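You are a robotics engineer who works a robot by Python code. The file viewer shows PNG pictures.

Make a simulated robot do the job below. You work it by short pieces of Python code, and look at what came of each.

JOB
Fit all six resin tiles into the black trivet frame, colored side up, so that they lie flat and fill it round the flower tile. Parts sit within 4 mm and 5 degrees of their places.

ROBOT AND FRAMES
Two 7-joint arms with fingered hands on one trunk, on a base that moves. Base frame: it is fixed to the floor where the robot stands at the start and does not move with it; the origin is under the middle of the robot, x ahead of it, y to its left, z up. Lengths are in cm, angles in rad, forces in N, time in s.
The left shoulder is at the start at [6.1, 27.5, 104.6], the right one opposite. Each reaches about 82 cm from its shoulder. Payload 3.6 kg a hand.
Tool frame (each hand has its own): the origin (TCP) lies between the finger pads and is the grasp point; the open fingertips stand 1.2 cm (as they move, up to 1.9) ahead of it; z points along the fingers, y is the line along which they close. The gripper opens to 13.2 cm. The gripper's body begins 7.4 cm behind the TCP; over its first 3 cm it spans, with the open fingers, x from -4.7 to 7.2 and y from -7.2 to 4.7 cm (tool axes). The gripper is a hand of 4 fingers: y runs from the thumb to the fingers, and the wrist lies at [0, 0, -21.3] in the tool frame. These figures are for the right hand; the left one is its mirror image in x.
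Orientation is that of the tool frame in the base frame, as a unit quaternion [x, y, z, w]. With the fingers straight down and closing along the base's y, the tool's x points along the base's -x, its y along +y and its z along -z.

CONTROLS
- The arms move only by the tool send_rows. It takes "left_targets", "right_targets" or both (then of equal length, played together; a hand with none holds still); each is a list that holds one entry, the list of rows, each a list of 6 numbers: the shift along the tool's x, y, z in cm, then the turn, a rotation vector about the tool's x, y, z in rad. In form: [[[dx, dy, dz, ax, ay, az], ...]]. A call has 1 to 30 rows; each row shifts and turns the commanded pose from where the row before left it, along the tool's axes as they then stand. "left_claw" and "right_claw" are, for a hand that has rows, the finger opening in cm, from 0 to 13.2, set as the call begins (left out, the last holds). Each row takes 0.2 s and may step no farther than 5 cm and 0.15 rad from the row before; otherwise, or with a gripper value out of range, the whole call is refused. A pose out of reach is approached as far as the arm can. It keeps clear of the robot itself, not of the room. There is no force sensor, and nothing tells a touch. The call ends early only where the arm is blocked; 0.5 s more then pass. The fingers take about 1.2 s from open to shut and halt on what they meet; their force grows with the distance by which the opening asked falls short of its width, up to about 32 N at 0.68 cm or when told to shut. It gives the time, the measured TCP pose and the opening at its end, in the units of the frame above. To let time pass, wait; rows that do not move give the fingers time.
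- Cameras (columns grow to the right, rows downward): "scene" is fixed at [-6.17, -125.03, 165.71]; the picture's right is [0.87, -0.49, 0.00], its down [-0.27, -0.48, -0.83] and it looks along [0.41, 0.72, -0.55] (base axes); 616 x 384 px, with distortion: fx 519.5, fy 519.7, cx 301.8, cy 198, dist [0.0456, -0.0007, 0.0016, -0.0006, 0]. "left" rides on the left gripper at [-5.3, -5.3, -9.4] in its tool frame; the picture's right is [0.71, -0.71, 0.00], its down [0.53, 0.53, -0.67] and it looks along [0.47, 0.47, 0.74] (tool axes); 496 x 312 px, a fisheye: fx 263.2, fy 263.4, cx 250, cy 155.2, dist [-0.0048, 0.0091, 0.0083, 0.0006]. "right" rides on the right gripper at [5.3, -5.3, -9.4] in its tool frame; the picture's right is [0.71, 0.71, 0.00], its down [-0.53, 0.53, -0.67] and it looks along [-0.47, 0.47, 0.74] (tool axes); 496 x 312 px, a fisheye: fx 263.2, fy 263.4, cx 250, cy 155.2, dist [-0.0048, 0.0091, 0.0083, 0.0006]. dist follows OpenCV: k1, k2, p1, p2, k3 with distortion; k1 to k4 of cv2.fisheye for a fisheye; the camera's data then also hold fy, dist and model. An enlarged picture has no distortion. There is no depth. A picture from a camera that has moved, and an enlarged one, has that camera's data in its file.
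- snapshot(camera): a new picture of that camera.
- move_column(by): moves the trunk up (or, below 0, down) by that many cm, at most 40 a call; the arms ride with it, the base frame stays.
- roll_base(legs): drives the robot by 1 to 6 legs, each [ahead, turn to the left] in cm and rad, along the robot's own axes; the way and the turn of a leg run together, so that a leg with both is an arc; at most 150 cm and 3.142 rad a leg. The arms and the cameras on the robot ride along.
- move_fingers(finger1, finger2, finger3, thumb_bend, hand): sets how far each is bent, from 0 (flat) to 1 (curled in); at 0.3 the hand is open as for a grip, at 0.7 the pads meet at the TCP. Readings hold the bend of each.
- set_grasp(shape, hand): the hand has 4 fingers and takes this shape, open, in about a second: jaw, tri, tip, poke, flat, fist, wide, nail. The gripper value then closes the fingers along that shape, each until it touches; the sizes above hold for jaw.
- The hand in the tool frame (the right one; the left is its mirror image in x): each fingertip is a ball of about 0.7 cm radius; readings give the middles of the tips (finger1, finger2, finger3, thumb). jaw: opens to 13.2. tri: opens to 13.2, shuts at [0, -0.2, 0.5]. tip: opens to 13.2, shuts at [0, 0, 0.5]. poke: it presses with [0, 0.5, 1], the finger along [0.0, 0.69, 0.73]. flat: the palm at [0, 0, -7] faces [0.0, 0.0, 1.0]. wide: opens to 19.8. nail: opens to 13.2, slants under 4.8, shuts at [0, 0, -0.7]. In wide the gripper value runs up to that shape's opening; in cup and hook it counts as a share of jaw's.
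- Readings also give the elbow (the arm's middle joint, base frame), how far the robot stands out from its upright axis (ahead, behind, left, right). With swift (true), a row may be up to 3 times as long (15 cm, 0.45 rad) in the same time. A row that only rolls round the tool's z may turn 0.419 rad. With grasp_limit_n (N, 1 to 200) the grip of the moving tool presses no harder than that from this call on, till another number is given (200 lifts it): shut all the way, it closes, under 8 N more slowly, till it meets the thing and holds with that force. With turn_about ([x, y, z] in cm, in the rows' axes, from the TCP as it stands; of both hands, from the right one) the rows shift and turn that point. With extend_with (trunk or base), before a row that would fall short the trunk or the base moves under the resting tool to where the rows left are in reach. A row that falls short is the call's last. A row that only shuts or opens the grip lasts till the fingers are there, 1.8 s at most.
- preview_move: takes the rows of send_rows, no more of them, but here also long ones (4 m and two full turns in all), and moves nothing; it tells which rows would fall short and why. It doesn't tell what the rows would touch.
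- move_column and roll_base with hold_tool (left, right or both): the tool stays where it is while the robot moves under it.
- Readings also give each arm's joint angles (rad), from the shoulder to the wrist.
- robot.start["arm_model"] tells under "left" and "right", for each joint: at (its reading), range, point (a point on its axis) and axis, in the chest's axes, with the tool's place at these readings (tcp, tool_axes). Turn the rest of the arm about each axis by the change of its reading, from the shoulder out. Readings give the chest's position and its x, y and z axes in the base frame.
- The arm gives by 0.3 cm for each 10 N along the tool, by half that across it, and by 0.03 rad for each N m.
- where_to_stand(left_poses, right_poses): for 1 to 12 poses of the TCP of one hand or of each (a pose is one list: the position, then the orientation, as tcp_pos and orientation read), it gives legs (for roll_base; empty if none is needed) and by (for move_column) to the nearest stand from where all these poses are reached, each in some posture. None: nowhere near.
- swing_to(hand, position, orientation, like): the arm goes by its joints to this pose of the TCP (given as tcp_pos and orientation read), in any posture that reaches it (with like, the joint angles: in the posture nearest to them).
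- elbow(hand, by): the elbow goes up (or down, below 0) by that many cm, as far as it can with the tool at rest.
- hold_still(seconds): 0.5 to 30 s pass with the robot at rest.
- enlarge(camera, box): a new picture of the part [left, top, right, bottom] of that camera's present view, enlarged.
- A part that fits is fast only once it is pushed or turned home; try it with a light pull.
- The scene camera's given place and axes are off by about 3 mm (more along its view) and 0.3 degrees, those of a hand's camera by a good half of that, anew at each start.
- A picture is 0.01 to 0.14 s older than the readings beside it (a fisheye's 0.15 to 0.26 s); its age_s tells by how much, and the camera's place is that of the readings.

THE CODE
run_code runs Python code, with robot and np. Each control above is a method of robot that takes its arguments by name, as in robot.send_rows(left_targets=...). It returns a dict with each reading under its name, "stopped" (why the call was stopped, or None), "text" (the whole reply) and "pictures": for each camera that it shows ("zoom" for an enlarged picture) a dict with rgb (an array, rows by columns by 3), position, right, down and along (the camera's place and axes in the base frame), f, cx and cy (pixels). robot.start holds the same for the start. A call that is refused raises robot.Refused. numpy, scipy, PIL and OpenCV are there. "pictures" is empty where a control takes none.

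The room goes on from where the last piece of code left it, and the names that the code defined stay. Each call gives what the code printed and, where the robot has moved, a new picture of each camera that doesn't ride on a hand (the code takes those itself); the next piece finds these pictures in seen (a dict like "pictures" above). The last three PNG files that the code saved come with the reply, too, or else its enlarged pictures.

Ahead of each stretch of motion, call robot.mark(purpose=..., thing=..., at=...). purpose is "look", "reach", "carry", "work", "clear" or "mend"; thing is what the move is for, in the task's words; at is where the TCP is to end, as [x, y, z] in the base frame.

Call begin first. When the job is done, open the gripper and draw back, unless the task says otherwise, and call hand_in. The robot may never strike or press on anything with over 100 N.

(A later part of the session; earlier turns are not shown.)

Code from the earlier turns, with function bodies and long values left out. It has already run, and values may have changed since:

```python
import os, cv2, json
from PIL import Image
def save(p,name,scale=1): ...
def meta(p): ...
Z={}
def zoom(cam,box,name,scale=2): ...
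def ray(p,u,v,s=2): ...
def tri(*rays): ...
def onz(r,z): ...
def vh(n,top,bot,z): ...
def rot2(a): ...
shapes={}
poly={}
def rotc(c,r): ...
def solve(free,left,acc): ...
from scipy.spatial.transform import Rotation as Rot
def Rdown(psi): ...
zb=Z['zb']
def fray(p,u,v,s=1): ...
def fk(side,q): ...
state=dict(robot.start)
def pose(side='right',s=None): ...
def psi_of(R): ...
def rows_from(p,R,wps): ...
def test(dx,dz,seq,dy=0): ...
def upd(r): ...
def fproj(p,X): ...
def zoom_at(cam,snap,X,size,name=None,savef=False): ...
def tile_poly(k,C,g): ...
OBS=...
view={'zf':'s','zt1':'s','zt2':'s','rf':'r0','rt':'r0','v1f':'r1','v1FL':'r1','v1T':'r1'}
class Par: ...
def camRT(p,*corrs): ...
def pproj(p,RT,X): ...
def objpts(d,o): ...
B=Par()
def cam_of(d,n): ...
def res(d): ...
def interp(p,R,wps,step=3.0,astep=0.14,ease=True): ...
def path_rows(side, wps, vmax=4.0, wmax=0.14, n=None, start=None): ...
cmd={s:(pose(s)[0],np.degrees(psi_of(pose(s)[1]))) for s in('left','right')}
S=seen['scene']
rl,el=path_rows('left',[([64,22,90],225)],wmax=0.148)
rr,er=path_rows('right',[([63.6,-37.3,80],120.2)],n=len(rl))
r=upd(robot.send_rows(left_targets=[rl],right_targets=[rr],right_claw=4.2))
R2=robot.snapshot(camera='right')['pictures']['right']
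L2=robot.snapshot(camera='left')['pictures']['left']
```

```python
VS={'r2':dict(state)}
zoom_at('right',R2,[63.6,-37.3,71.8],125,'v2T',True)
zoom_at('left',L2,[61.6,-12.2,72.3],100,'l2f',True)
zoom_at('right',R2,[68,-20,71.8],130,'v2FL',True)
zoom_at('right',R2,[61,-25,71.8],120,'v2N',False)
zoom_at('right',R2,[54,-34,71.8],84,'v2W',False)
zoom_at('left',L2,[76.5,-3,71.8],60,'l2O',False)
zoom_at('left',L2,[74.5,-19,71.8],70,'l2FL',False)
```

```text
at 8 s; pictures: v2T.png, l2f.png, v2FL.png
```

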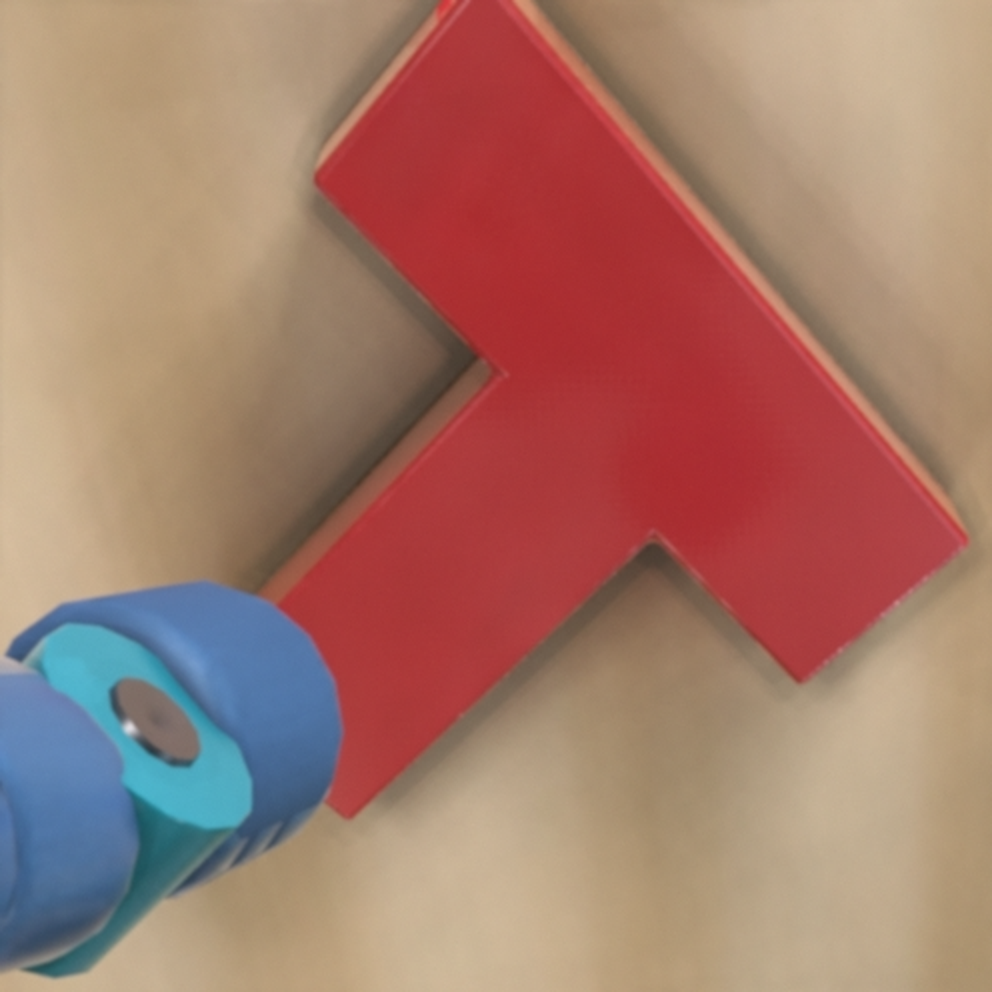

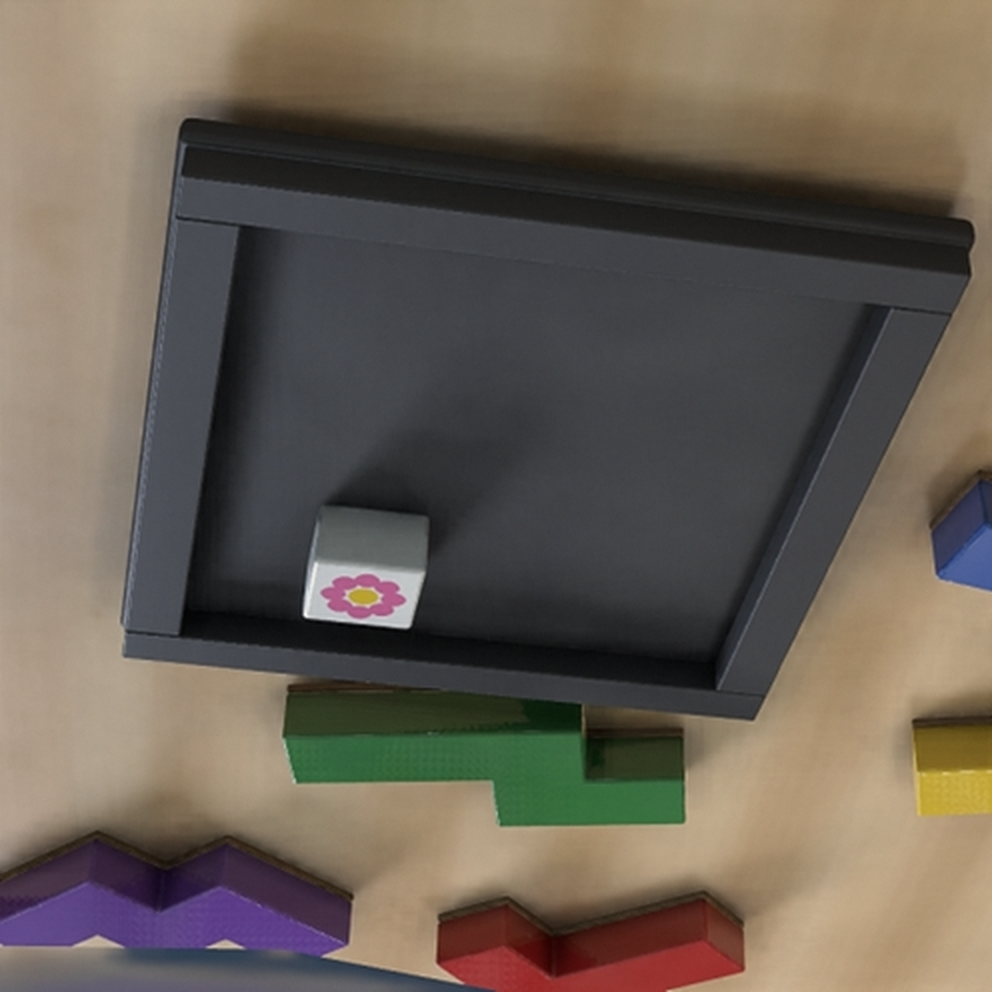

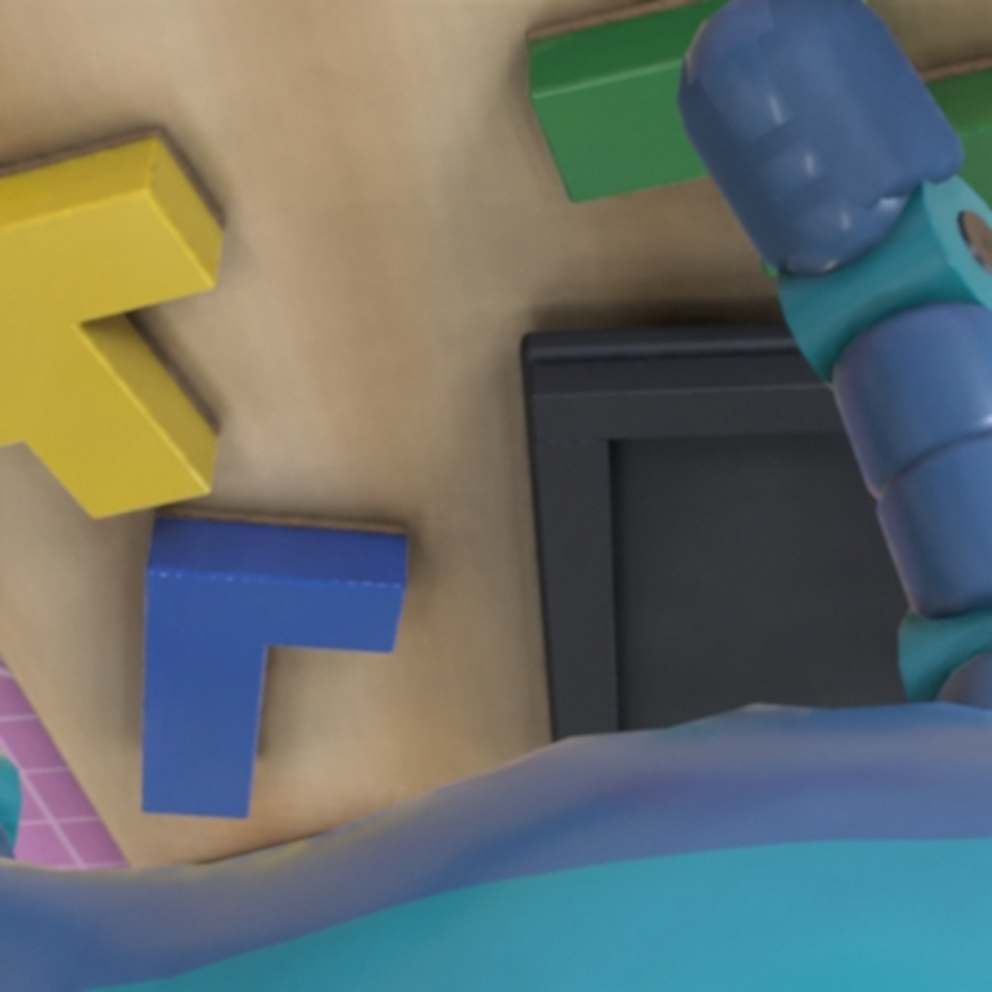

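```python
from scipy.ndimage import map_coordinates, gaussian_filter1d
HUE={'T':(175,50,55),'O':(220,115,45),'L':(55,85,170),'F':(200,175,55),'N':(60,125,70),'W':(100,65,160),'fl':(210,210,220)}
RB=0.07
def Rz(a): return Rot.from_rotvec([0,0,a]).as_matrix()
SG=np.array([[-1,-1],[1,-1],[1,1],[-1,1]],float)
def geom(d,o):
    """polygon (outward normal on the right of each edge), R, t (top face), side height, rounding"""
    if o in poly:
        P=tile_poly(o,d['C'][0],d['g'][0]); v=d[o]
        if len(v)==3: return P,Rz(v[2]),np.array([v[0],v[1],d['zt'][0]]),d['hr'][0],RB
        c=(np.array(shapes[o])+.5).mean(0)*2.4; c3=np.array([*c,0]); R0=Rz(v[2]); R=Rot.from_rotvec([v[4],v[5],0]).as_matrix()@R0
        return P,R,np.array([v[0],v[1],v[3]])+R0@c3-R@c3,d['hr'][0],RB
    w,h,t=d['fs']; R=Rz(d['fr'][2]); T=np.array([*d['fr'][:2],d['zf'][0]])
    if o=='in': return (SG*[w/2,h/2])[::-1],R,T,0.6,0.02
    if o=='out': return SG*[w/2+t,h/2+t],R,T,0.6,0.02
    if o=='fl': return SG*d['flw'][0]/2+d['fl'][:2],R,np.array([T[0],T[1],d['fl'][2]]),1.3,RB
def samp_pts(g,c,idx,tt,ty):
    P,R,T,h,rb=g; A=P[idx];Bq=np.roll(P,-1,0)[idx]; e=Bq-A; e/=np.linalg.norm(e,axis=1)[:,None]
    n=np.c_[e[:,1],-e[:,0],np.zeros(len(e))]; e3=np.c_[e,np.zeros(len(e))]
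    b=np.c_[A+(Bq-A)*tt[:,None],np.where(ty==2,-h+rb,-rb)]-n*rb
    cl=R.T@(c-T); m=np.cross(e3,b-cl); m/=np.linalg.norm(m,axis=1)[:,None]
    ref=n+np.where(ty==2,-1.,1.)[:,None]*np.array([0,0,1.]); m*=np.sign((m*ref).sum(1))[:,None]
    m=np.where((ty==1)[:,None],ref/np.sqrt(2),m)
    return (b+rb*m)@R.T+T, e3@R.T, n@R.T
def inpoly(P,Q):
    x,y=Q[:,0:1],Q[:,1:2]; A=P;Bq=np.roll(P,-1,0)
    c=((A[:,1]>y)!=(Bq[:,1]>y))&(x<(Bq[:,0]-A[:,0])*(y-A[:,1])/(Bq[:,1]-A[:,1]+1e-12)+A[:,0])
    return c.sum(1)%2==1
def occluded(d,objs,X,c,margin=0.0):
    dirn=c-X; dirn/=np.linalg.norm(dirn,axis=1)[:,None]; occ=np.zeros(len(X),bool)
    for o in objs:
        if o=='in': continue
        P,R,T,h,rb=geom(d,o); Xl=(X-T)@R; dl=dirn@R
        for z in np.linspace(-0.05,-h if o!='out' else -1.2,7):
            s=(z-Xl[:,2])/dl[:,2]; Q=Xl[:,:2]+dl[:,:2]*s[:,None]; ins=inpoly(P,Q)
            if o=='out': ins&=~inpoly(geom(d,'in')[0],Q)
            occ|=ins&(s>0.25)
    return occ
def lab(p):
    if 'lab' not in p: p['lab']=cv2.cvtColor(p['rgb'].astype(np.float32)/255,cv2.COLOR_RGB2Lab)
    return p['lab']
def measure(d,n,RT,o,w,others,types=(0,1,2),sp=0.22):
    p=Z[n]; g=geom(d,o); P=g[0]; Ls=np.linalg.norm(np.roll(P,-1,0)-P,axis=1); idx=[];tt=[]
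    for i,L in enumerate(Ls):
        k=max(2,int((L-0.5)/sp)); idx+=[i]*k; tt+=list(np.linspace(.25/L,1-.25/L,k))
    idx=np.array(idx);tt=np.array(tt); c=RT[1]
    X,e,nn=samp_pts(g,c,idx,tt,np.zeros(len(idx),int)); v=c-X; v/=np.linalg.norm(v,axis=1)[:,None]; fr=(nn*v).sum(1)
    I=np.r_[idx,idx];TT=np.r_[tt,tt]; ty=np.r_[np.where(fr>0,1,0),np.full(len(idx),2)]
    ok=np.r_[(fr<-0.02)|(fr>0.17),(fr>0.3)&(o in poly)]&np.isin(ty,types)
    I,TT,ty=I[ok],TT[ok],ty[ok]
    if len(I)==0: return None
    X,e,nn=samp_pts(g,c,I,TT,ty); q=pproj(p,RT,X); t2=pproj(p,RT,X+0.1*e)-q; t2/=np.linalg.norm(t2,axis=1)[:,None]
    n2=np.c_[t2[:,1],-t2[:,0]]; s=np.sign(((pproj(p,RT,X+0.1*nn-np.where(ty>0,0.3,0)[:,None]*np.array([0,0,1.]))-q)*n2).sum(1)); n2*=s[:,None]
    H,W=p['rgb'].shape[:2]; ok=(q[:,0]>6)&(q[:,0]<W-7)&(q[:,1]>6)&(q[:,1]<H-7)&(((X-c)@RT[0][:,2])>1)
    ok&=~occluded(d,others,X,c)&~occluded(d,others,X+0.15*e,c)&~occluded(d,others,X-0.15*e,c)
    if 'mask' in p:
        qi=np.clip(np.round(q).astype(int),0,[W-1,H-1]); ok&=~p['mask'][qi[:,1],qi[:,0]]
    I,TT,ty,q,t2,n2,X=[a[ok] for a in(I,TT,ty,q,t2,n2,X)]
    if len(I)==0: return None
    ppc=p['f']/np.median(np.linalg.norm(X-c,axis=1)); wp=max(2.5,w*ppc)
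    ss=np.arange(-wp-6,wp+6.01,0.25); LB=lab(p); prof=np.zeros((len(I),len(ss),3))
    for a in(-3,-1.5,0,1.5,3):
        S=q[:,None]+n2[:,None]*ss[None,:,None]+t2[:,None]*a
        for ch in range(3): prof[:,:,ch]+=map_coordinates(LB[:,:,ch],[S[...,1],S[...,0]],order=1,mode='nearest')/5
    gr=gaussian_filter1d(prof,4,axis=1,order=1)*4
    if o in poly:
        h=cv2.cvtColor(np.float32([[HUE[o]]])/255,cv2.COLOR_RGB2Lab)[0,0,1:]; hd=h/np.linalg.norm(h)
        h2=h-np.array([3,15.])*0.6; h2/=np.linalg.norm(h2)
        sil=np.maximum(0,-(gr[:,:,1:]@h2)); sc=np.where((ty==1)[:,None],np.linalg.norm(gr,axis=2),sil); thr=np.where(ty==1,0.7,2.0)
    elif o=='fl': sc=np.where((ty==1)[:,None],np.abs(gr[:,:,0]),np.linalg.norm(gr,axis=2)); thr=np.where(ty==1,1.5,4.0)
    elif o=='out': sc=np.where((ty==1)[:,None],np.abs(gr[:,:,0]),np.maximum(0,gr[:,:,0])); thr=np.where(ty==1,0.4,2.5)
    else: sc=np.maximum(0,-gr[:,:,0]); thr=np.full(len(I),0.35)
    sw=sc*np.exp(-0.5*(ss/wp)**2)*(np.abs(ss)<=wp); j=sw.argmax(1); ar=np.arange(len(I))
    for _ in range(8):
        j=np.clip(j,1,len(ss)-2); j=j+(sc[ar,j+1]>sc[ar,j])*1-(sc[ar,j-1]>np.maximum(sc[ar,j],sc[ar,j+1]))*1
    j=np.clip(j,1,len(ss)-2); y0,y1,y2=sc[ar,j-1],sc[ar,j],sc[ar,j+1]; off=ss[j]+0.25*np.clip(0.5*(y0-y2)/(y0-2*y1+y2-1e-9),-1,1)
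    ok=(y1>thr)&(np.abs(off)<=wp); inn=prof[ar,np.clip(j-18,0,None)]
    if o in poly:
        ch=np.linalg.norm(inn[:,1:],axis=1); ok&=((inn[:,1:]@hd)>0.96*ch)&(ch>np.where(ty==2,0.45,0.62)*np.linalg.norm(h))
    elif o=='fl': ok&=inn[:,0]>55
    else: ok&=(np.linalg.norm(inn[:,1:],axis=1)<10)&(inn[:,0]<42)
    if ok.sum()<3: return None
    sig=np.hypot(0.4,ppc*np.where(ty==0,0.012,0.03))
    return dict(n=n,o=o,I=I[ok],T=TT[ok],ty=ty[ok],q=(q+n2*off[:,None])[ok],n2=n2[ok],sig=sig[ok],ppc=ppc)
def eres(d,M,raw=False):
    cs={n:cam_of(d,n) for n in {m['n'] for m in M}}; gs={o:geom(d,o) for o in {m['o'] for m in M}}; out=[]
    for m in M:
        RT=cs[m['n']]; X,_,_=samp_pts(gs[m['o']],RT[1],m['I'],m['T'],m['ty'])
        r=((pproj(Z[m['n']],RT,X)-m['q'])*m['n2']).sum(1); out.append(r/m['ppc'] if raw else r/m['sig'])
    return out if raw else np.concatenate(out)
def overlay(d,n,objs,M=(),fn=None,s=2):
    p=Z[n]; im=cv2.resize(p['rgb'],None,fx=s,fy=s,interpolation=cv2.INTER_CUBIC); RT=cam_of(d,n)
    for o in objs:
        P,R,T,h,rb=geom(d,o); X=np.c_[P,np.zeros(len(P))]@R.T+T
        if (((X-RT[1])@RT[0][:,2])<1).any(): continue
        q=(pproj(p,RT,X)+.5)*s-.5
        cv2.polylines(im,[np.round(q*16).astype(np.int32)],True,(0,255,255),1,cv2.LINE_AA,4)
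    for m in M:
        if m['n']==n:
            for q,t in zip(m['q'],m['ty']): cv2.circle(im,tuple(np.round(((q+.5)*s-.5)*16).astype(int).tolist()),24,[(255,255,255),(255,0,255),(0,255,0)][t],-1,cv2.LINE_AA,4)
    Image.fromarray(im).save(fn or 'ov_'+n+'.png')
for n in('v1N','v1O'): view[n]='r1'
for n in('v2T','v2FL','v2N','v2W'): view[n]='r2'
for n in('l2f','l2O','l2FL'): view[n]='l2'
B.add('r2',np.zeros(6),[.05]*3+[.001]*3);B.add('l2',np.zeros(6),[.15]*3+[.002]*3);B.add('ml',np.zeros(6),[.17]*3+[.003]*3)
B.add('hr',1.17);B.add('flw',2.24)
for i,q in enumerate([(180,636),(717,689),(892,308),(239,226)]): OBS.append(('l2f','in',i,*q))
OBS+=[('l2f','out',0,124,657),('l2f','out',1,753,720),('l2f','flc',0,363,596),('l2f','N',1,296,783),('l2f','N',3,500,826),('l2f','N',4,684,823),('l2f','N',0,285,737),('l2f','T',4,745,968)]
OBS+=[('v2T','T',2,314,180),('v2T','T',3,503,374),('v2T','T',5,350,820),('v2T','T',6,654,540),('v2T','T',7,802,685),('v2T','T',0,970,544)]
OBS+=[('v2FL','L',0,392,652),('v2FL','L',3,143,811),('v2FL','L',4,247,817),('v2FL','F',2,215,289),('v2FL','F',9,95,518),('v2FL','F',0,210,492),('v2FL','in',1,608,438),('v2FL','N',5,573,202)]
r=B.solve(res,free=[k for k in B.v if k not in('hr','flw')])
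for k in B.sd: print(k,B.v[k],B.sd[k])
e=res(B.v).reshape(-1,2)*0.7; print(np.sqrt((e**2).mean()),[(o[:3],x) for o,x in zip(OBS,e) if np.abs(x).max()>2.5])
```

```text
C [2.395] [0.009]
g [0.165] [0.01]
zt [72.053] [0.26]
zf [72.474] [0.257]
fs [12.074 14.445  1.171] [0.041 0.053 0.014]
fr [ 61.601 -12.209  -0.2  ] [0.121 0.144 0.002]
fl [-2.393 -3.579 73.202] [0.021 0.033 0.257]
W [ 51.307 -39.485   0.71 ] [0.123 0.155 0.003]
N [ 56.022 -28.211   0.03 ] [0.119 0.145 0.004]
T [ 62.43  -42.228   0.527] [0.116 0.154 0.003]
O [73.913 -5.547  0.226] [0.134 0.158 0.007]
L [ 70.643 -16.495  -0.401] [0.121 0.141 0.003]
F [ 71.206 -27.519   0.084] [0.117 0.14  0.003]
s [ 0.063  0.355 -0.36   0.007 -0.003 -0.   ] [0.236 0.273 0.484 0.001 0.002 0.002]
mr [-0.052  0.289 -0.217  0.001  0.002  0.003] [0.112 0.215 0.201 0.001 0.002 0.002]
r0 [-0.133  0.083  0.025  0.002  0.    -0.002] [0.116 0.107 0.097 0.002 0.002 0.002]
r1 [ 0.01  -0.01  -0.025  0.     0.     0.   ] [0.048 0.047 0.048 0.001 0.001 0.001]
r2 [-0.011  0.022  0.01  -0.    -0.     0.   ] [0.049 0.051 0.044 0.001 0.001 0.001]
l2 [ 0.036 -0.061  0.15   0.    -0.     0.001] [0.137 0.154 0.225 0.002 0.002 0.002]
ml [ 0.047 -0.08   0.229  0.    -0.     0.002] [0.149 0.175 0.274 0.002 0.002 0.002]
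0.8161733655545254 [(('zt2', 'T', 3), array([-3.201,  0.484])), (('rt', 'W', 4), array([2.507, 0.521])), (('v1FL', 'F', 5), array([2.858, 0.134])), (('v1FL', 'L', 5), array([-2.83 , -0.208])), (('v2T', 'T', 6), array([ 0.815, -3.34 ]))]
at 8 s; pictures: none, as the robot has not moved
```

```python
ALL=list(poly)+['in','out','fl']
import time; t0=time.time()
for w in(0.2,0.1):
    M=[m for n in view for o in ALL if (m:=measure(B.v,n,cam_of(B.v,n),o,w,ALL,sp=0.35))]
    r=B.solve(lambda d:eres(d,M)*0.6,loss='soft_l1',max_nfev=25)
    print(time.time()-t0,sum(len(m['I']) for m in M))
for k in B.sd: print(k,B.v[k],B.sd[k])
for m,e in zip(M,eres(B.v,M,True)): print(m['n'],m['o'],[(t,int((m['ty']==t).sum()),round(float(np.median(e[m['ty']==t])),3),round(float(np.median(np.abs(e[m['ty']==t]))),3)) for t in range(3) if (m['ty']==t).any()])
for n in('v2T','v1f','l2f'): overlay(B.v,n,ALL,M)
```

```text
57.04484248161316 3852
72.35360264778137 3957
C [2.398] [0.008]
g [0.07] [0.004]
zt [72.116] [0.266]
zf [72.499] [0.266]
fs [12.109 14.476  1.22 ] [0.04  0.049 0.005]
fr [ 61.616 -12.116  -0.199] [0.115 0.134 0.002]
fl [-2.409 -3.593 73.198] [0.011 0.017 0.266]
W [ 51.309 -39.454   0.709] [0.118 0.142 0.002]
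N [ 56.03 -28.14   0.03] [0.113 0.131 0.002]
T [ 62.484 -42.186   0.529] [0.109 0.146 0.002]
O [73.885 -5.46   0.224] [0.122 0.145 0.003]
L [ 70.668 -16.404  -0.398] [0.114 0.133 0.002]
F [ 71.25  -27.447   0.087] [0.111 0.132 0.002]
s [ 0.001  0.183 -0.473  0.006 -0.003 -0.002] [0.21  0.236 0.51  0.    0.001 0.001]
mr [-0.032  0.448 -0.24   0.003  0.002  0.   ] [0.103 0.21  0.213 0.001 0.002 0.002]
r0 [-0.023 -0.016  0.014  0.001 -0.001 -0.001] [0.08  0.061 0.073 0.001 0.001 0.001]
r1 [ 0.    -0.013 -0.013 -0.     0.002  0.001] [0.047 0.047 0.043 0.001 0.001 0.001]
r2 [-0.002  0.031  0.001  0.001 -0.001 -0.001] [0.047 0.055 0.042 0.001 0.001 0.001]
l2 [ 0.072 -0.1    0.189 -0.001 -0.     0.   ] [0.148 0.176 0.274 0.002 0.002 0.002]
ml [ 0.095 -0.138  0.327 -0.001 -0.001  0.001] [0.161 0.204 0.33  0.002 0.002 0.002]
hr [1.12] [0.006]
flw [2.382] [0.014]
zf N [(0, 33, -0.006, 0.007), (1, 7, -0.014, 0.014)]
zf O [(1, 11, -0.006, 0.008), (2, 17, 0.004, 0.004)]
zf L [(0, 13, -0.012, 0.012), (1, 32, -0.005, 0.008), (2, 8, -0.011, 0.011)]
zf in [(0, 72, -0.008, 0.008), (1, 72, -0.005, 0.005)]
zf out [(0, 86, 0.007, 0.008), (1, 80, 0.002, 0.01)]
zf fl [(0, 10, 0.011, 0.011), (1, 10, -0.006, 0.014)]
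zt1 N [(0, 32, 0.007, 0.007), (1, 7, -0.02, 0.02)]
zt1 O [(0, 25, -0.0, 0.016), (1, 26, -0.005, 0.011), (2, 25, -0.001, 0.007)]
zt1 L [(0, 35, -0.012, 0.012), (1, 34, 0.006, 0.014), (2, 12, -0.02, 0.02)]
zt1 F [(0, 30, -0.008, 0.01), (1, 34, -0.011, 0.011), (2, 29, -0.0, 0.009)]
zt1 in [(0, 30, 0.001, 0.003), (1, 56, -0.003, 0.005)]
zt1 out [(0, 66, 0.005, 0.005), (1, 35, -0.02, 0.02)]
zt1 fl [(0, 10, 0.017, 0.017), (1, 9, -0.007, 0.014)]
zt2 W [(0, 27, 0.006, 0.008), (1, 19, 0.051, 0.051), (2, 15, -0.006, 0.006)]
zt2 N [(0, 33, -0.007, 0.007), (1, 34, 0.011, 0.018), (2, 34, -0.003, 0.004)]
zt2 T [(0, 31, 0.001, 0.005), (1, 32, -0.011, 0.021), (2, 18, -0.006, 0.006)]
zt2 F [(0, 2, -0.016, 0.016), (1, 16, -0.006, 0.01), (2, 17, 0.002, 0.002)]
zt2 in [(0, 25, -0.012, 0.012)]
zt2 out [(1, 35, -0.007, 0.007)]
rf N [(0, 28, -0.005, 0.01), (1, 22, -0.021, 0.021), (2, 10, 0.02, 0.02)]
rf O [(0, 25, 0.002, 0.01), (1, 26, -0.026, 0.026), (2, 26, 0.021, 0.021)]
rf L [(0, 16, -0.013, 0.015), (1, 22, -0.012, 0.016), (2, 24, 0.019, 0.02)]
rf F [(2, 3, 0.015, 0.015)]
rf in [(0, 72, 0.001, 0.006), (1, 72, 0.005, 0.006)]
rf out [(0, 86, 0.008, 0.008), (1, 85, 0.014, 0.016)]
rf fl [(0, 10, -0.022, 0.022), (1, 10, 0.002, 0.009)]
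rt W [(0, 32, 0.007, 0.007), (1, 32, -0.003, 0.024), (2, 13, -0.002, 0.006)]
rt N [(0, 33, 0.004, 0.005), (1, 22, -0.028, 0.028), (2, 10, 0.015, 0.015)]
rt in [(0, 23, 0.014, 0.014)]
rt out [(1, 30, 0.0, 0.004)]
v1f N [(0, 21, -0.004, 0.004), (1, 9, -0.02, 0.02)]
v1f O [(0, 2, 0.005, 0.005), (1, 11, -0.025, 0.025), (2, 15, 0.019, 0.019)]
v1f L [(0, 9, -0.004, 0.008), (1, 15, 0.002, 0.004), (2, 2, -0.006, 0.006)]
v1f in [(0, 33, 0.003, 0.007), (1, 72, -0.005, 0.005)]
v1f out [(0, 120, 0.003, 0.006), (1, 40, -0.006, 0.006)]
v1f fl [(0, 15, 0.004, 0.016), (1, 5, -0.003, 0.003)]
v1FL L [(0, 35, -0.006, 0.006), (1, 29, -0.0, 0.006), (2, 12, -0.007, 0.007)]
v1FL F [(0, 30, -0.008, 0.008), (1, 34, -0.015, 0.015), (2, 16, 0.017, 0.017)]
v1FL in [(0, 5, 0.015, 0.015), (1, 9, 0.017, 0.017)]
v1FL out [(0, 18, 0.007, 0.007), (1, 10, 0.005, 0.005)]
v1T N [(0, 2, -0.007, 0.007), (1, 2, -0.018, 0.018)]
v1T T [(0, 22, 0.006, 0.008)]
v1N N [(0, 33, -0.006, 0.006), (1, 29, -0.012, 0.012)]
v1N in [(0, 16, 0.003, 0.004)]
v1N out [(1, 23, 0.006, 0.006)]
v1O O [(0, 25, 0.006, 0.007), (1, 28, -0.009, 0.009), (2, 26, 0.007, 0.007)]
v1O L [(0, 35, -0.005, 0.006), (1, 25, -0.002, 0.003)]
v1O in [(1, 22, 0.003, 0.003)]
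v1O out [(0, 29, 0.006, 0.006)]
v2T T [(0, 28, 0.002, 0.004), (1, 8, -0.002, 0.003)]
v2FL N [(0, 9, 0.027, 0.027), (1, 6, -0.006, 0.013), (2, 6, 0.012, 0.012)]
v2FL L [(0, 40, 0.036, 0.036), (1, 12, -0.051, 0.051), (2, 11, -0.019, 0.019)]
v2FL F [(0, 15, -0.034, 0.034), (1, 23, -0.018, 0.018), (2, 20, -0.005, 0.011)]
v2FL in [(0, 10, -0.023, 0.023)]
v2FL out [(0, 31, -0.045, 0.045), (1, 14, -0.02, 0.02)]
v2N N [(0, 22, -0.001, 0.007), (1, 15, -0.024, 0.025), (2, 18, 0.002, 0.007)]
v2N in [(0, 20, -0.007, 0.007)]
v2N out [(0, 20, -0.043, 0.043), (1, 23, -0.027, 0.027)]
v2N fl [(0, 3, -0.019, 0.019), (1, 2, -0.058, 0.058)]
v2W W [(0, 13, 0.005, 0.008), (1, 9, -0.007, 0.008)]
l2f W [(0, 13, 0.015, 0.015), (1, 29, 0.012, 0.012)]
l2f N [(0, 33, 0.017, 0.017), (1, 23, -0.011, 0.012)]
l2f T [(0, 6, -0.001, 0.002), (1, 25, 0.01, 0.01), (2, 25, -0.01, 0.012)]
l2f L [(0, 3, 0.022, 0.022), (1, 2, -0.005, 0.013)]
l2f F [(0, 4, 0.009, 0.009), (1, 3, -0.01, 0.01), (2, 3, -0.037, 0.037)]
l2f in [(0, 25, 0.011, 0.011), (1, 72, 0.005, 0.016)]
l2f out [(0, 102, 0.009, 0.013), (1, 40, 0.031, 0.031)]
l2f fl [(0, 9, -0.014, 0.014), (1, 5, 0.031, 0.031)]
l2O O [(0, 19, 0.022, 0.022), (1, 15, -0.043, 0.043), (2, 14, -0.021, 0.021)]
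l2O L [(1, 9, 0.054, 0.054), (2, 3, -0.006, 0.006)]
l2FL L [(0, 27, -0.001, 0.003), (1, 27, 0.05, 0.05), (2, 2, 0.001, 0.001)]
l2FL F [(0, 32, -0.008, 0.019), (1, 15, -0.001, 0.018), (2, 12, -0.014, 0.014)]
l2FL in [(0, 5, -0.002, 0.002), (1, 31, 0.027, 0.027)]
l2FL out [(0, 46, -0.01, 0.01)]
at 8 s; pictures: ov_v2T.png, ov_v1f.png, ov_l2f.png
```

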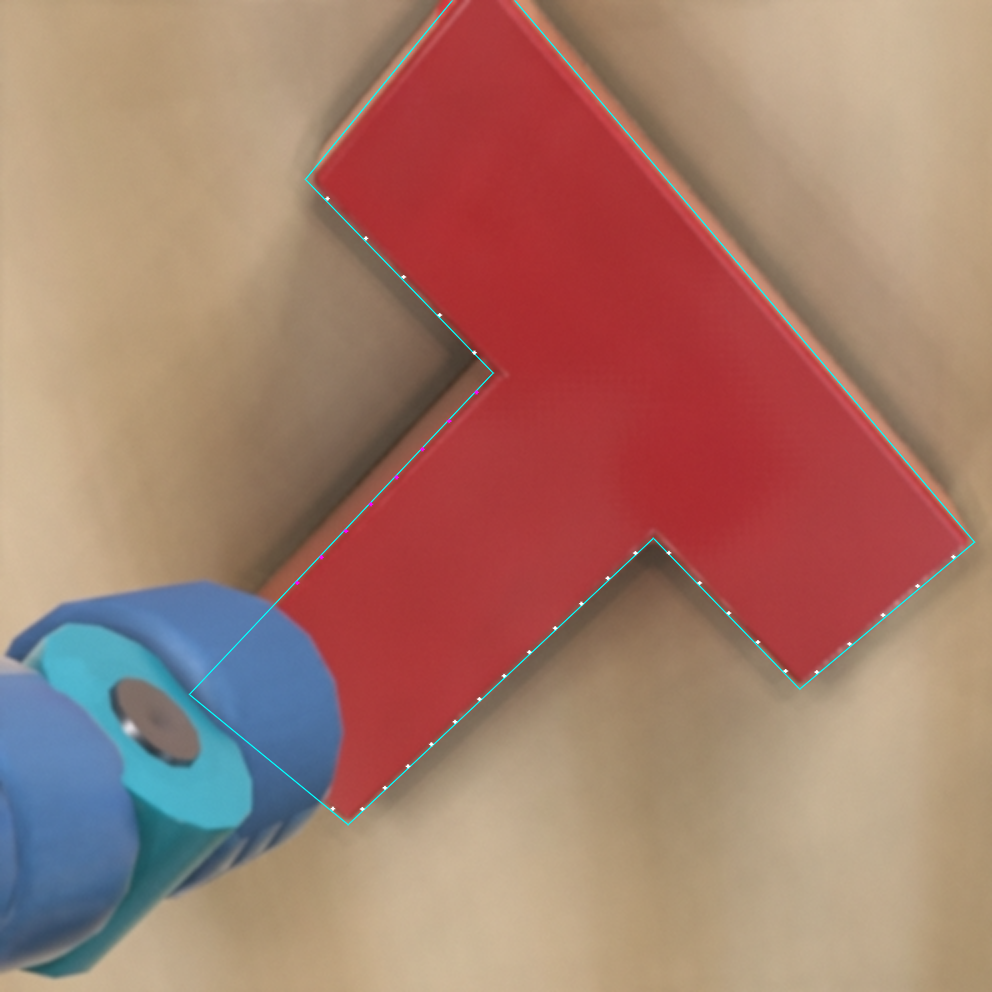

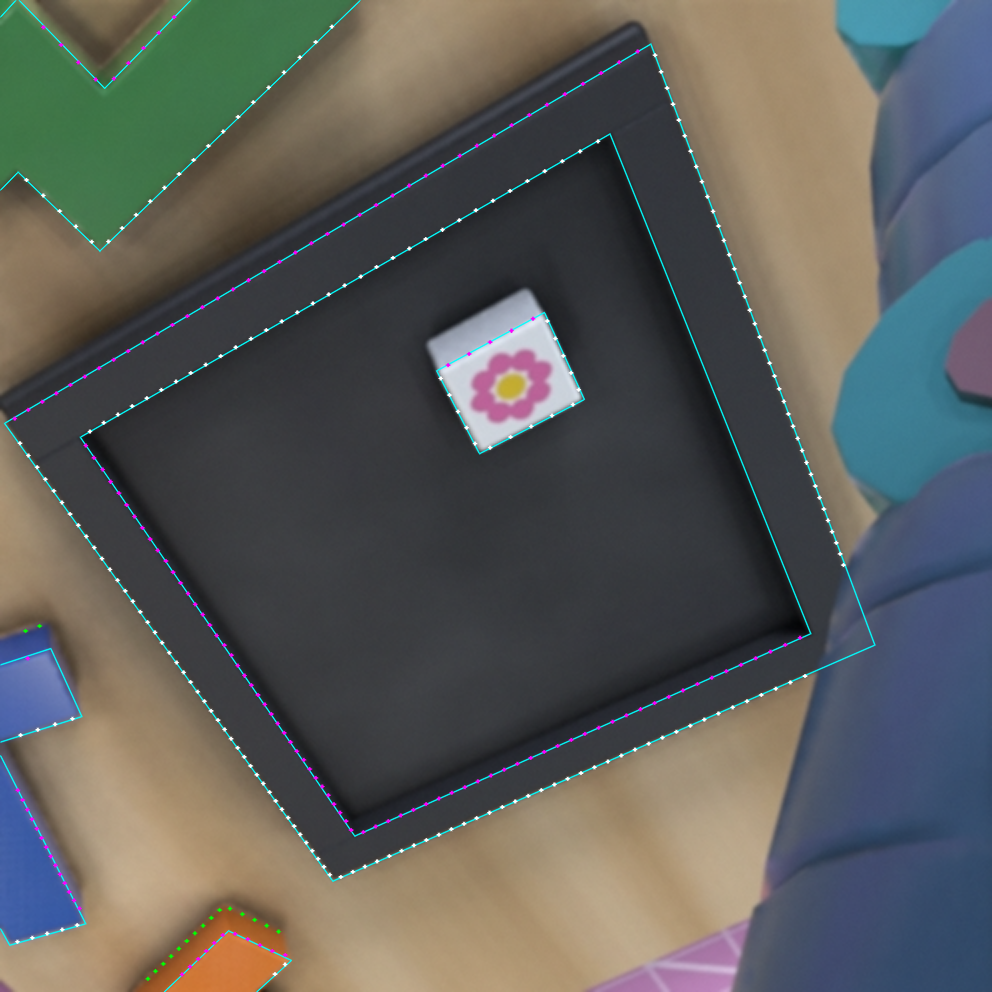

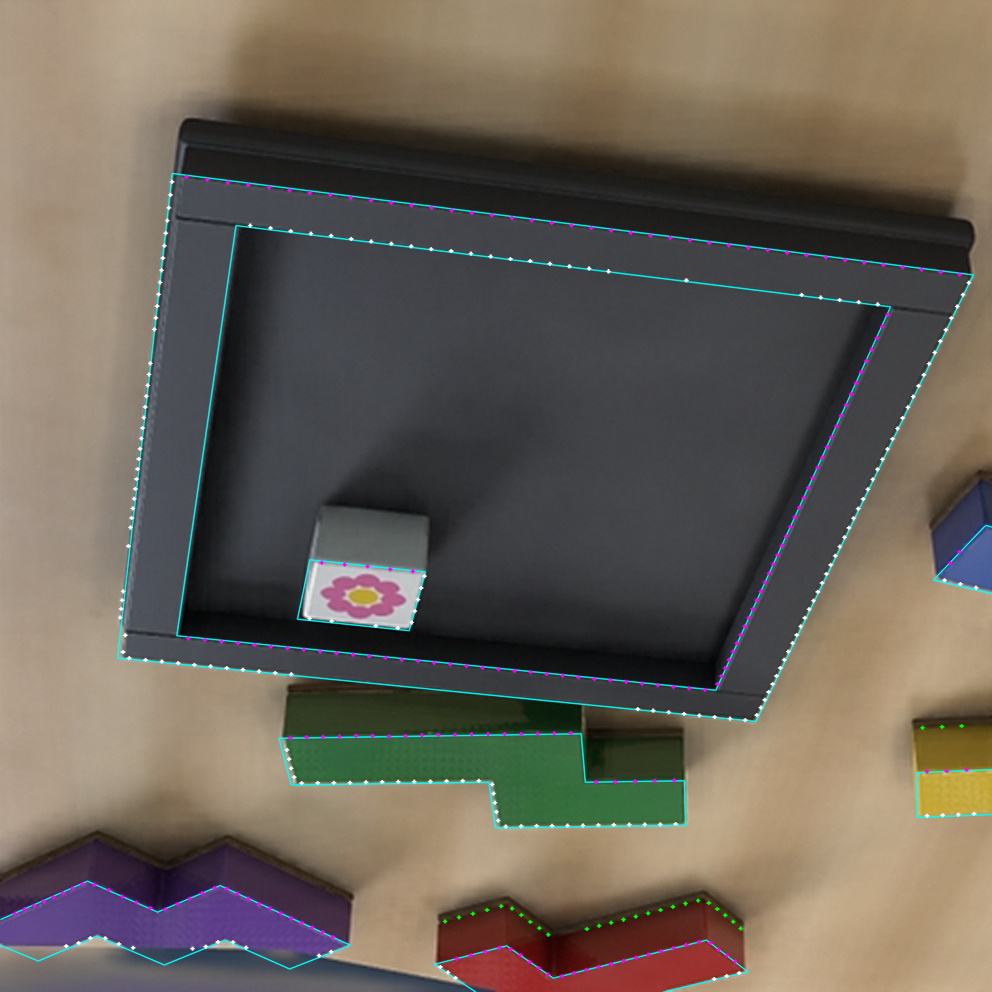

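```python
import copy
def cam_of(d,n):
    v=view[n]
    return camRT(Z[n],d[v]) if v[0]=='s' else camRT(Z[n],d[v],d['mr' if v[0]=='r' else 'ml'])
B2=copy.deepcopy(B)
for v in('r0','r1','r2','l2','s'): B2.prior[v]=(np.zeros(6),np.array([3,3,3,.05,.05,.05]))
B2.v['mr'][:]=0;B2.v['ml'][:]=0; B2.v['C'][:]=2.4
for v,m in(('r0','mr'),('r1','mr'),('r2','mr'),('l2','ml')): B2.v[v]=B.v[v]+B.v[m]
t0=time.time()
r=B2.solve(lambda d:eres(d,M)*0.6,free=[k for k in B2.v if k not in('mr','ml','C','zt','T')],loss='soft_l1',max_nfev=30); print(time.time()-t0,r.status,r.cost)
for k in B2.sd: print(k,B2.v[k],B2.sd[k])
for v in('r0','r1','r2','l2','s'):
    n=[n for n in view if view[n]==v][0]; R,t=cam_of(B2.v,n); R0_,t0_=camRT(Z[n]); print(v,'world shift',t-t0_,'rot',Rot.from_matrix(R@R0_.T).as_rotvec())
for m,e in zip(M,eres(B2.v,M,True)):
    if m['n'] in('v2FL','l2f','l2O','v2N'): print(m['n'],m['o'],[(t,int((m['ty']==t).sum()),round(float(np.median(e[m['ty']==t])),3)) for t in range(3) if (m['ty']==t).any()])
zoom('scene',[345,205,410,280],'s2')
```

```text
6.789161443710327 2 317.1352376672283
g [0.07] [0.004]
zf [72.498] [0.005]
fs [12.12  14.496  1.221] [0.012 0.015 0.003]
fr [ 61.617 -12.087  -0.199] [0.04  0.024 0.002]
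fl [-2.41  -3.597 73.196] [0.008 0.012 0.011]
W [ 51.3   -39.457   0.709] [0.016 0.023 0.002]
N [ 56.025 -28.131   0.03 ] [0.015 0.019 0.002]
O [73.896 -5.421  0.224] [0.053 0.036 0.003]
L [ 70.675 -16.379  -0.398] [0.035 0.024 0.002]
F [ 71.258 -27.433   0.087] [0.02  0.018 0.002]
s [ 0.002  0.214 -0.584  0.007 -0.003 -0.002] [0.193 0.08  0.138 0.    0.001 0.001]
r0 [-0.047  0.433 -0.267  0.004  0.002 -0.001] [0.055 0.043 0.048 0.001 0.001 0.001]
r1 [-0.058  0.437 -0.272  0.002  0.005  0.002] [0.038 0.034 0.027 0.001 0.001 0.001]
r2 [-0.019  0.511 -0.266  0.005  0.001 -0.001] [0.022 0.027 0.023 0.001 0.001 0.001]
l2 [ 0.177 -0.283  0.457 -0.002 -0.001  0.002] [0.111 0.036 0.06  0.    0.001 0.001]
hr [1.121] [0.005]
flw [2.384] [0.012]
r0 world shift [0.136 0.068 0.488] rot [-0.002  0.003  0.002]
r1 world shift [0.144 0.062 0.494] rot [0.002 0.005 0.002]
r2 world shift [0.071 0.192 0.539] rot [-0.004  0.001  0.001]
l2 world shift [ 0.177 -0.095 -0.529] rot [-0.002 -0.    -0.002]
s world shift [-0.297 -0.527  0.145] rot [ 0.006 -0.003  0.003]
v2FL N [(0, 9, 0.026), (1, 6, -0.003), (2, 6, 0.013)]
v2FL L [(0, 40, 0.034), (1, 12, -0.051), (2, 11, -0.02)]
v2FL F [(0, 15, -0.036), (1, 23, -0.012), (2, 20, -0.0)]
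v2FL in [(0, 10, -0.022)]
v2FL out [(0, 31, -0.043), (1, 14, -0.018)]
v2N N [(0, 22, -0.001), (1, 15, -0.023), (2, 18, 0.001)]
v2N in [(0, 20, -0.006)]
v2N out [(0, 20, -0.041), (1, 23, -0.028)]
v2N fl [(0, 3, -0.019), (1, 2, -0.066)]
l2f W [(0, 13, 0.013), (1, 29, 0.012)]
l2f N [(0, 33, 0.018), (1, 23, -0.013)]
l2f T [(0, 6, -0.004), (1, 25, 0.013), (2, 25, -0.008)]
l2f L [(0, 3, 0.023), (1, 2, -0.005)]
l2f F [(0, 4, 0.008), (1, 3, -0.01), (2, 3, -0.037)]
l2f in [(0, 25, 0.01), (1, 72, 0.006)]
l2f out [(0, 102, 0.009), (1, 40, 0.032)]
l2f fl [(0, 9, -0.013), (1, 5, 0.031)]
l2O O [(0, 19, 0.023), (1, 15, -0.043), (2, 14, -0.02)]
l2O L [(1, 9, 0.053), (2, 3, -0.006)]
s2 (385, 616, 3) {'position': array([  -6.17, -125.03,  165.71]), 'right': array([ 0.87 , -0.493,  0.   ]), 'down': array([-0.273, -0.481, -0.833]), 'along': array([ 0.411,  0.725, -0.553]), 'f': 2673.7, 'cx': -80.9, 'cy': -36.0, 'age_s': 0.043}
at 8 s; pictures: s2.png
```

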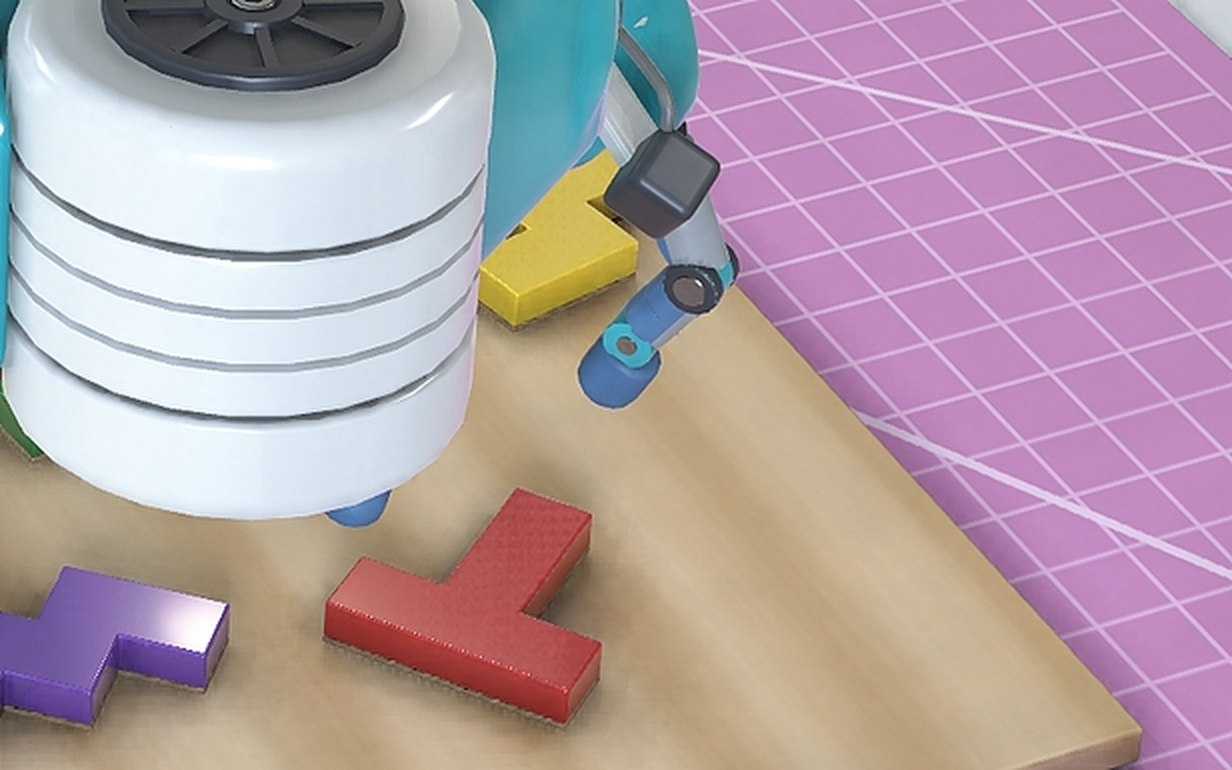

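```python
def tips_world(s,side='right'):
    p,R=pose(side,s); return p+np.array(s[side+'_fingertips'])@R.T
def draw_balls(p,RT,X,fn,rad=0.7,s=2,im=None,col=(255,255,0)):
    if im is None: im=cv2.resize(p['rgb'],None,fx=s,fy=s,interpolation=cv2.INTER_CUBIC)
    for x in X:
        v=x-RT[1]; D=np.linalg.norm(v); v=v/D; a=np.cross(v,[0.1,0,1]);a/=np.linalg.norm(a);b=np.cross(v,a); th=np.linspace(0,2*np.pi,40)
        if v@RT[0][:,2]<0.2: continue
        q=(pproj(p,RT,x+rad*(np.outer(np.cos(th),a)+np.outer(np.sin(th),b)))+.5)*s-.5
        cv2.polylines(im,[np.round(q*16).astype(np.int32)],True,col,1,cv2.LINE_AA,4)
    if fn: Image.fromarray(im).save(fn)
    return im
tw=tips_world(state)
view['s2']='s'; draw_balls(Z['s2'],cam_of(B2.v,'s2'),tw,'a.png')
p=zoom_at('right',R2,(tw[1]+tw[3])/2,170,'v2tips'); view['v2tips']='r2'
pt,Rt=pose('right'); print(Rt.T@(p['position']-pt))
im=draw_balls(p,camRT(p),tw,None); draw_balls(p,cam_of(B2.v,'v2tips'),tw,'b.png',im=im,col=(255,0,0))
p=zoom_at('left',L2,tips_world(state,'left')[1:3].mean(0),230,'l2tips'); view['l2tips']='l2'
im=draw_balls(p,camRT(p),tips_world(state,'left'),None); draw_balls(p,cam_of(B2.v,'l2tips'),tips_world(state,'left'),'c.png',im=im,col=(255,0,0))
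```

```text
[ 5.404 -5.315 -9.284]
at 8 s; pictures: a.png, b.png, c.png
```

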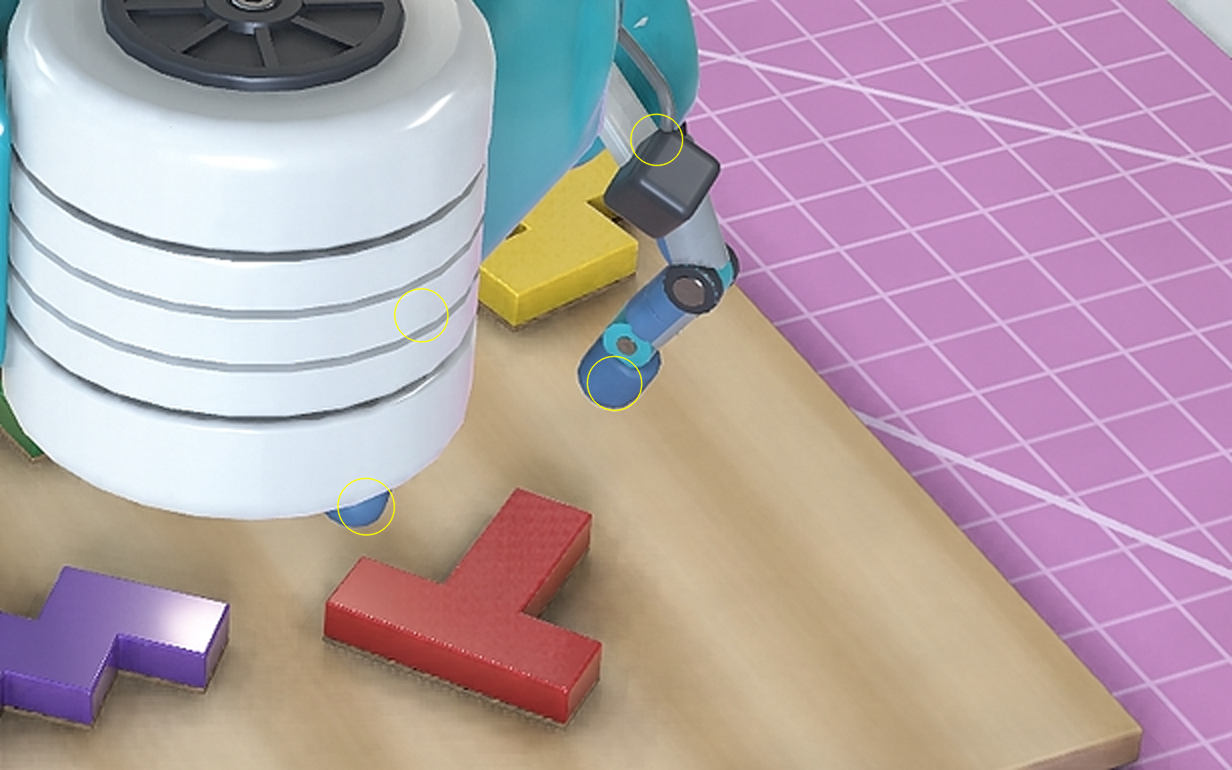

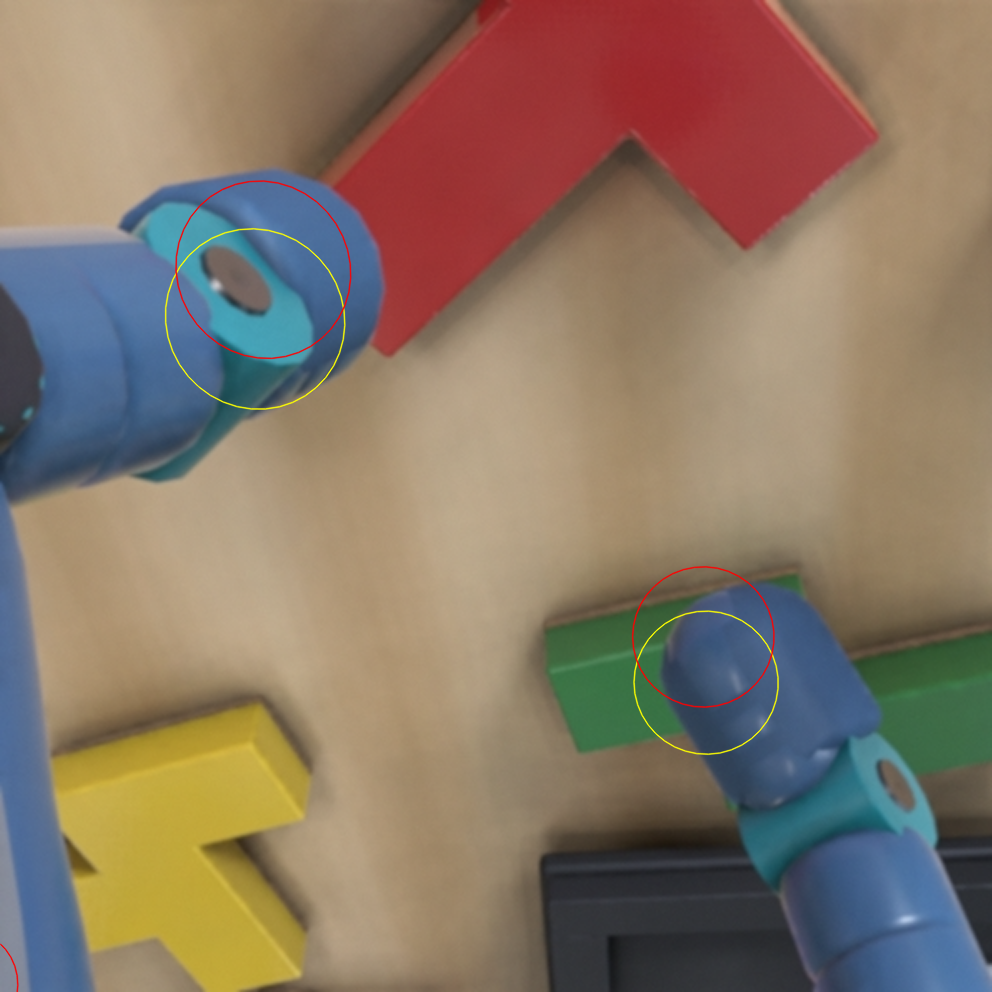

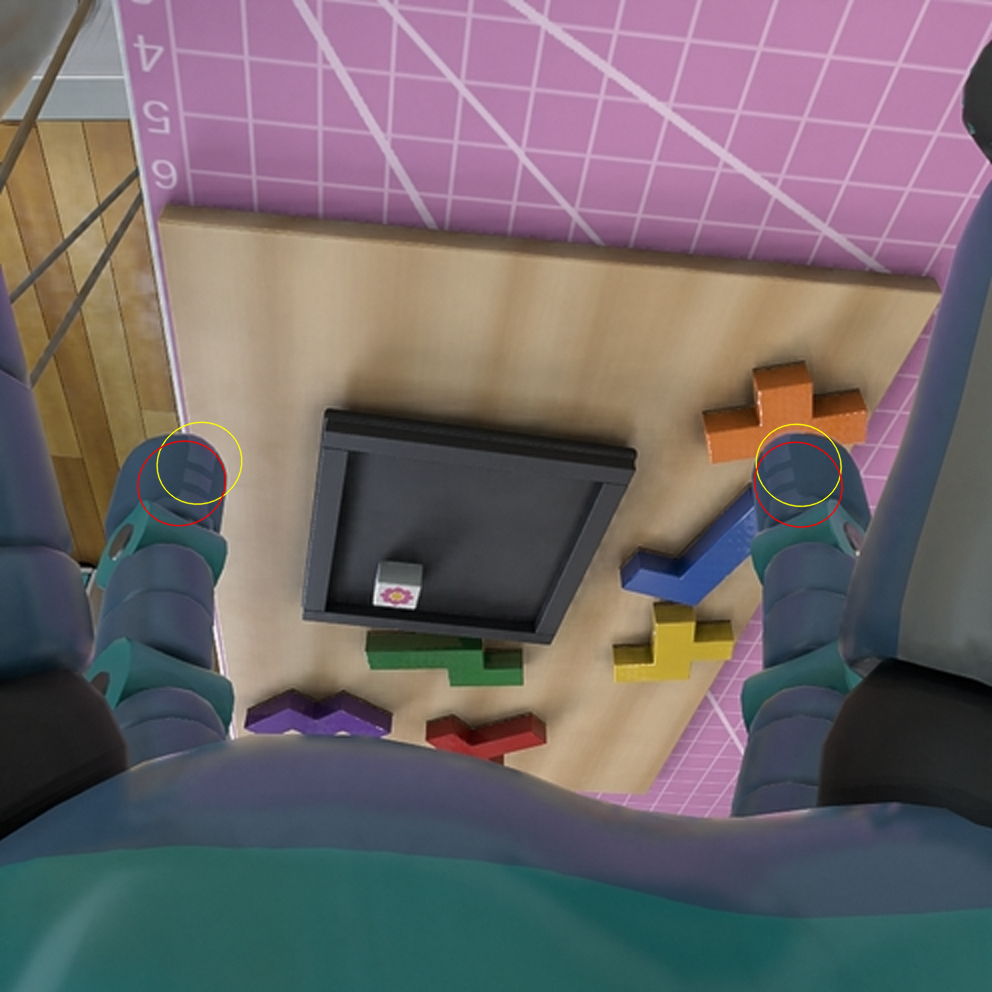

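```python
W0=copy.deepcopy(B2.v)
for k in('zt','zf'): W0[k]=W0[k]-0.25
W0['fl']=W0['fl']-[0,0,0.25]; W0['g'][:]=0.08
cmd['right']=(cmd['right'][0]+[0,0,0.23],cmd['right'][1])
def go(wps,claw=None,limit=None,vmax=4.0,wmax=0.14,n=None,pad=0):
    rows,end=path_rows('right',wps,vmax=vmax,wmax=wmax,n=n); rows+= [[0]*6]*pad; kw={}
    if claw is not None: kw['right_claw']=claw
    if limit is not None: kw['grasp_limit_n']=limit
    r=upd(robot.send_rows(right_targets=[rows],**kw)); cmd['right']=end; report(); return r
def grip(claw,limit=None):
    kw={} if limit is None else {'grasp_limit_n':limit}
    r=upd(robot.send_rows(right_targets=[[[0]*6]],right_claw=claw,**kw)); report(); return r
def report():
    p,R=pose(); print('t',state['clock'],'cmd',cmd['right'][0],round(cmd['right'][1],2),'| read',p,round(np.degrees(psi_of(R))%360,2),'tilt',R[:2,2],'w',state['right_gripper_width'],'q',state['right_joint angles'],'tips',state['right_fingertips'][1],state['right_fingertips'][3])
def tile_pt(d,k,loc): return d[k][:2]+rot2(d[k][2])@(np.array(loc)*2.4)
gp=tile_pt(W0,'T',(1.47,1.5))-[0.08,0.08]; print(gp)
robot.mark(purpose='reach',thing='red T tile',at=[*map(float,gp),72.05])
go([([*gp,75],120.3),([*gp,72.05],120.3)],vmax=2.2)
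R3=robot.snapshot(camera='right')['pictures']['right']; save(R3,'R3.png',2)
zoom_at('right',R3,[*gp,71.85],200,'v3T',True)
zoom('scene',[345,240,395,285],'s3')
```

```text
[ 63.632 -37.377]
t 8.8 cmd [ 63.632 -37.377  72.05 ] 120.3 | read [ 63.65 -37.27  72.04] 120.02 tilt [ 0.001 -0.004] w 4.21 q [0.901, 1.374, -1.018, 1.99, -1.737, 1.361, 1.873] tips [-0.04, 2.72, 0.52] [-0.03, -2.83, 0.6]
s3 (385, 616, 3) {'position': array([  -6.17, -125.03,  165.71]), 'right': array([ 0.87 , -0.493,  0.   ]), 'down': array([-0.273, -0.481, -0.833]), 'along': array([ 0.411,  0.725, -0.553]), 'f': 4454.5, 'cx': -275.9, 'cy': -359.1, 'age_s': 0.032}
at 9 s; pictures: scene, R3.png, v3T.png, s3.png
```

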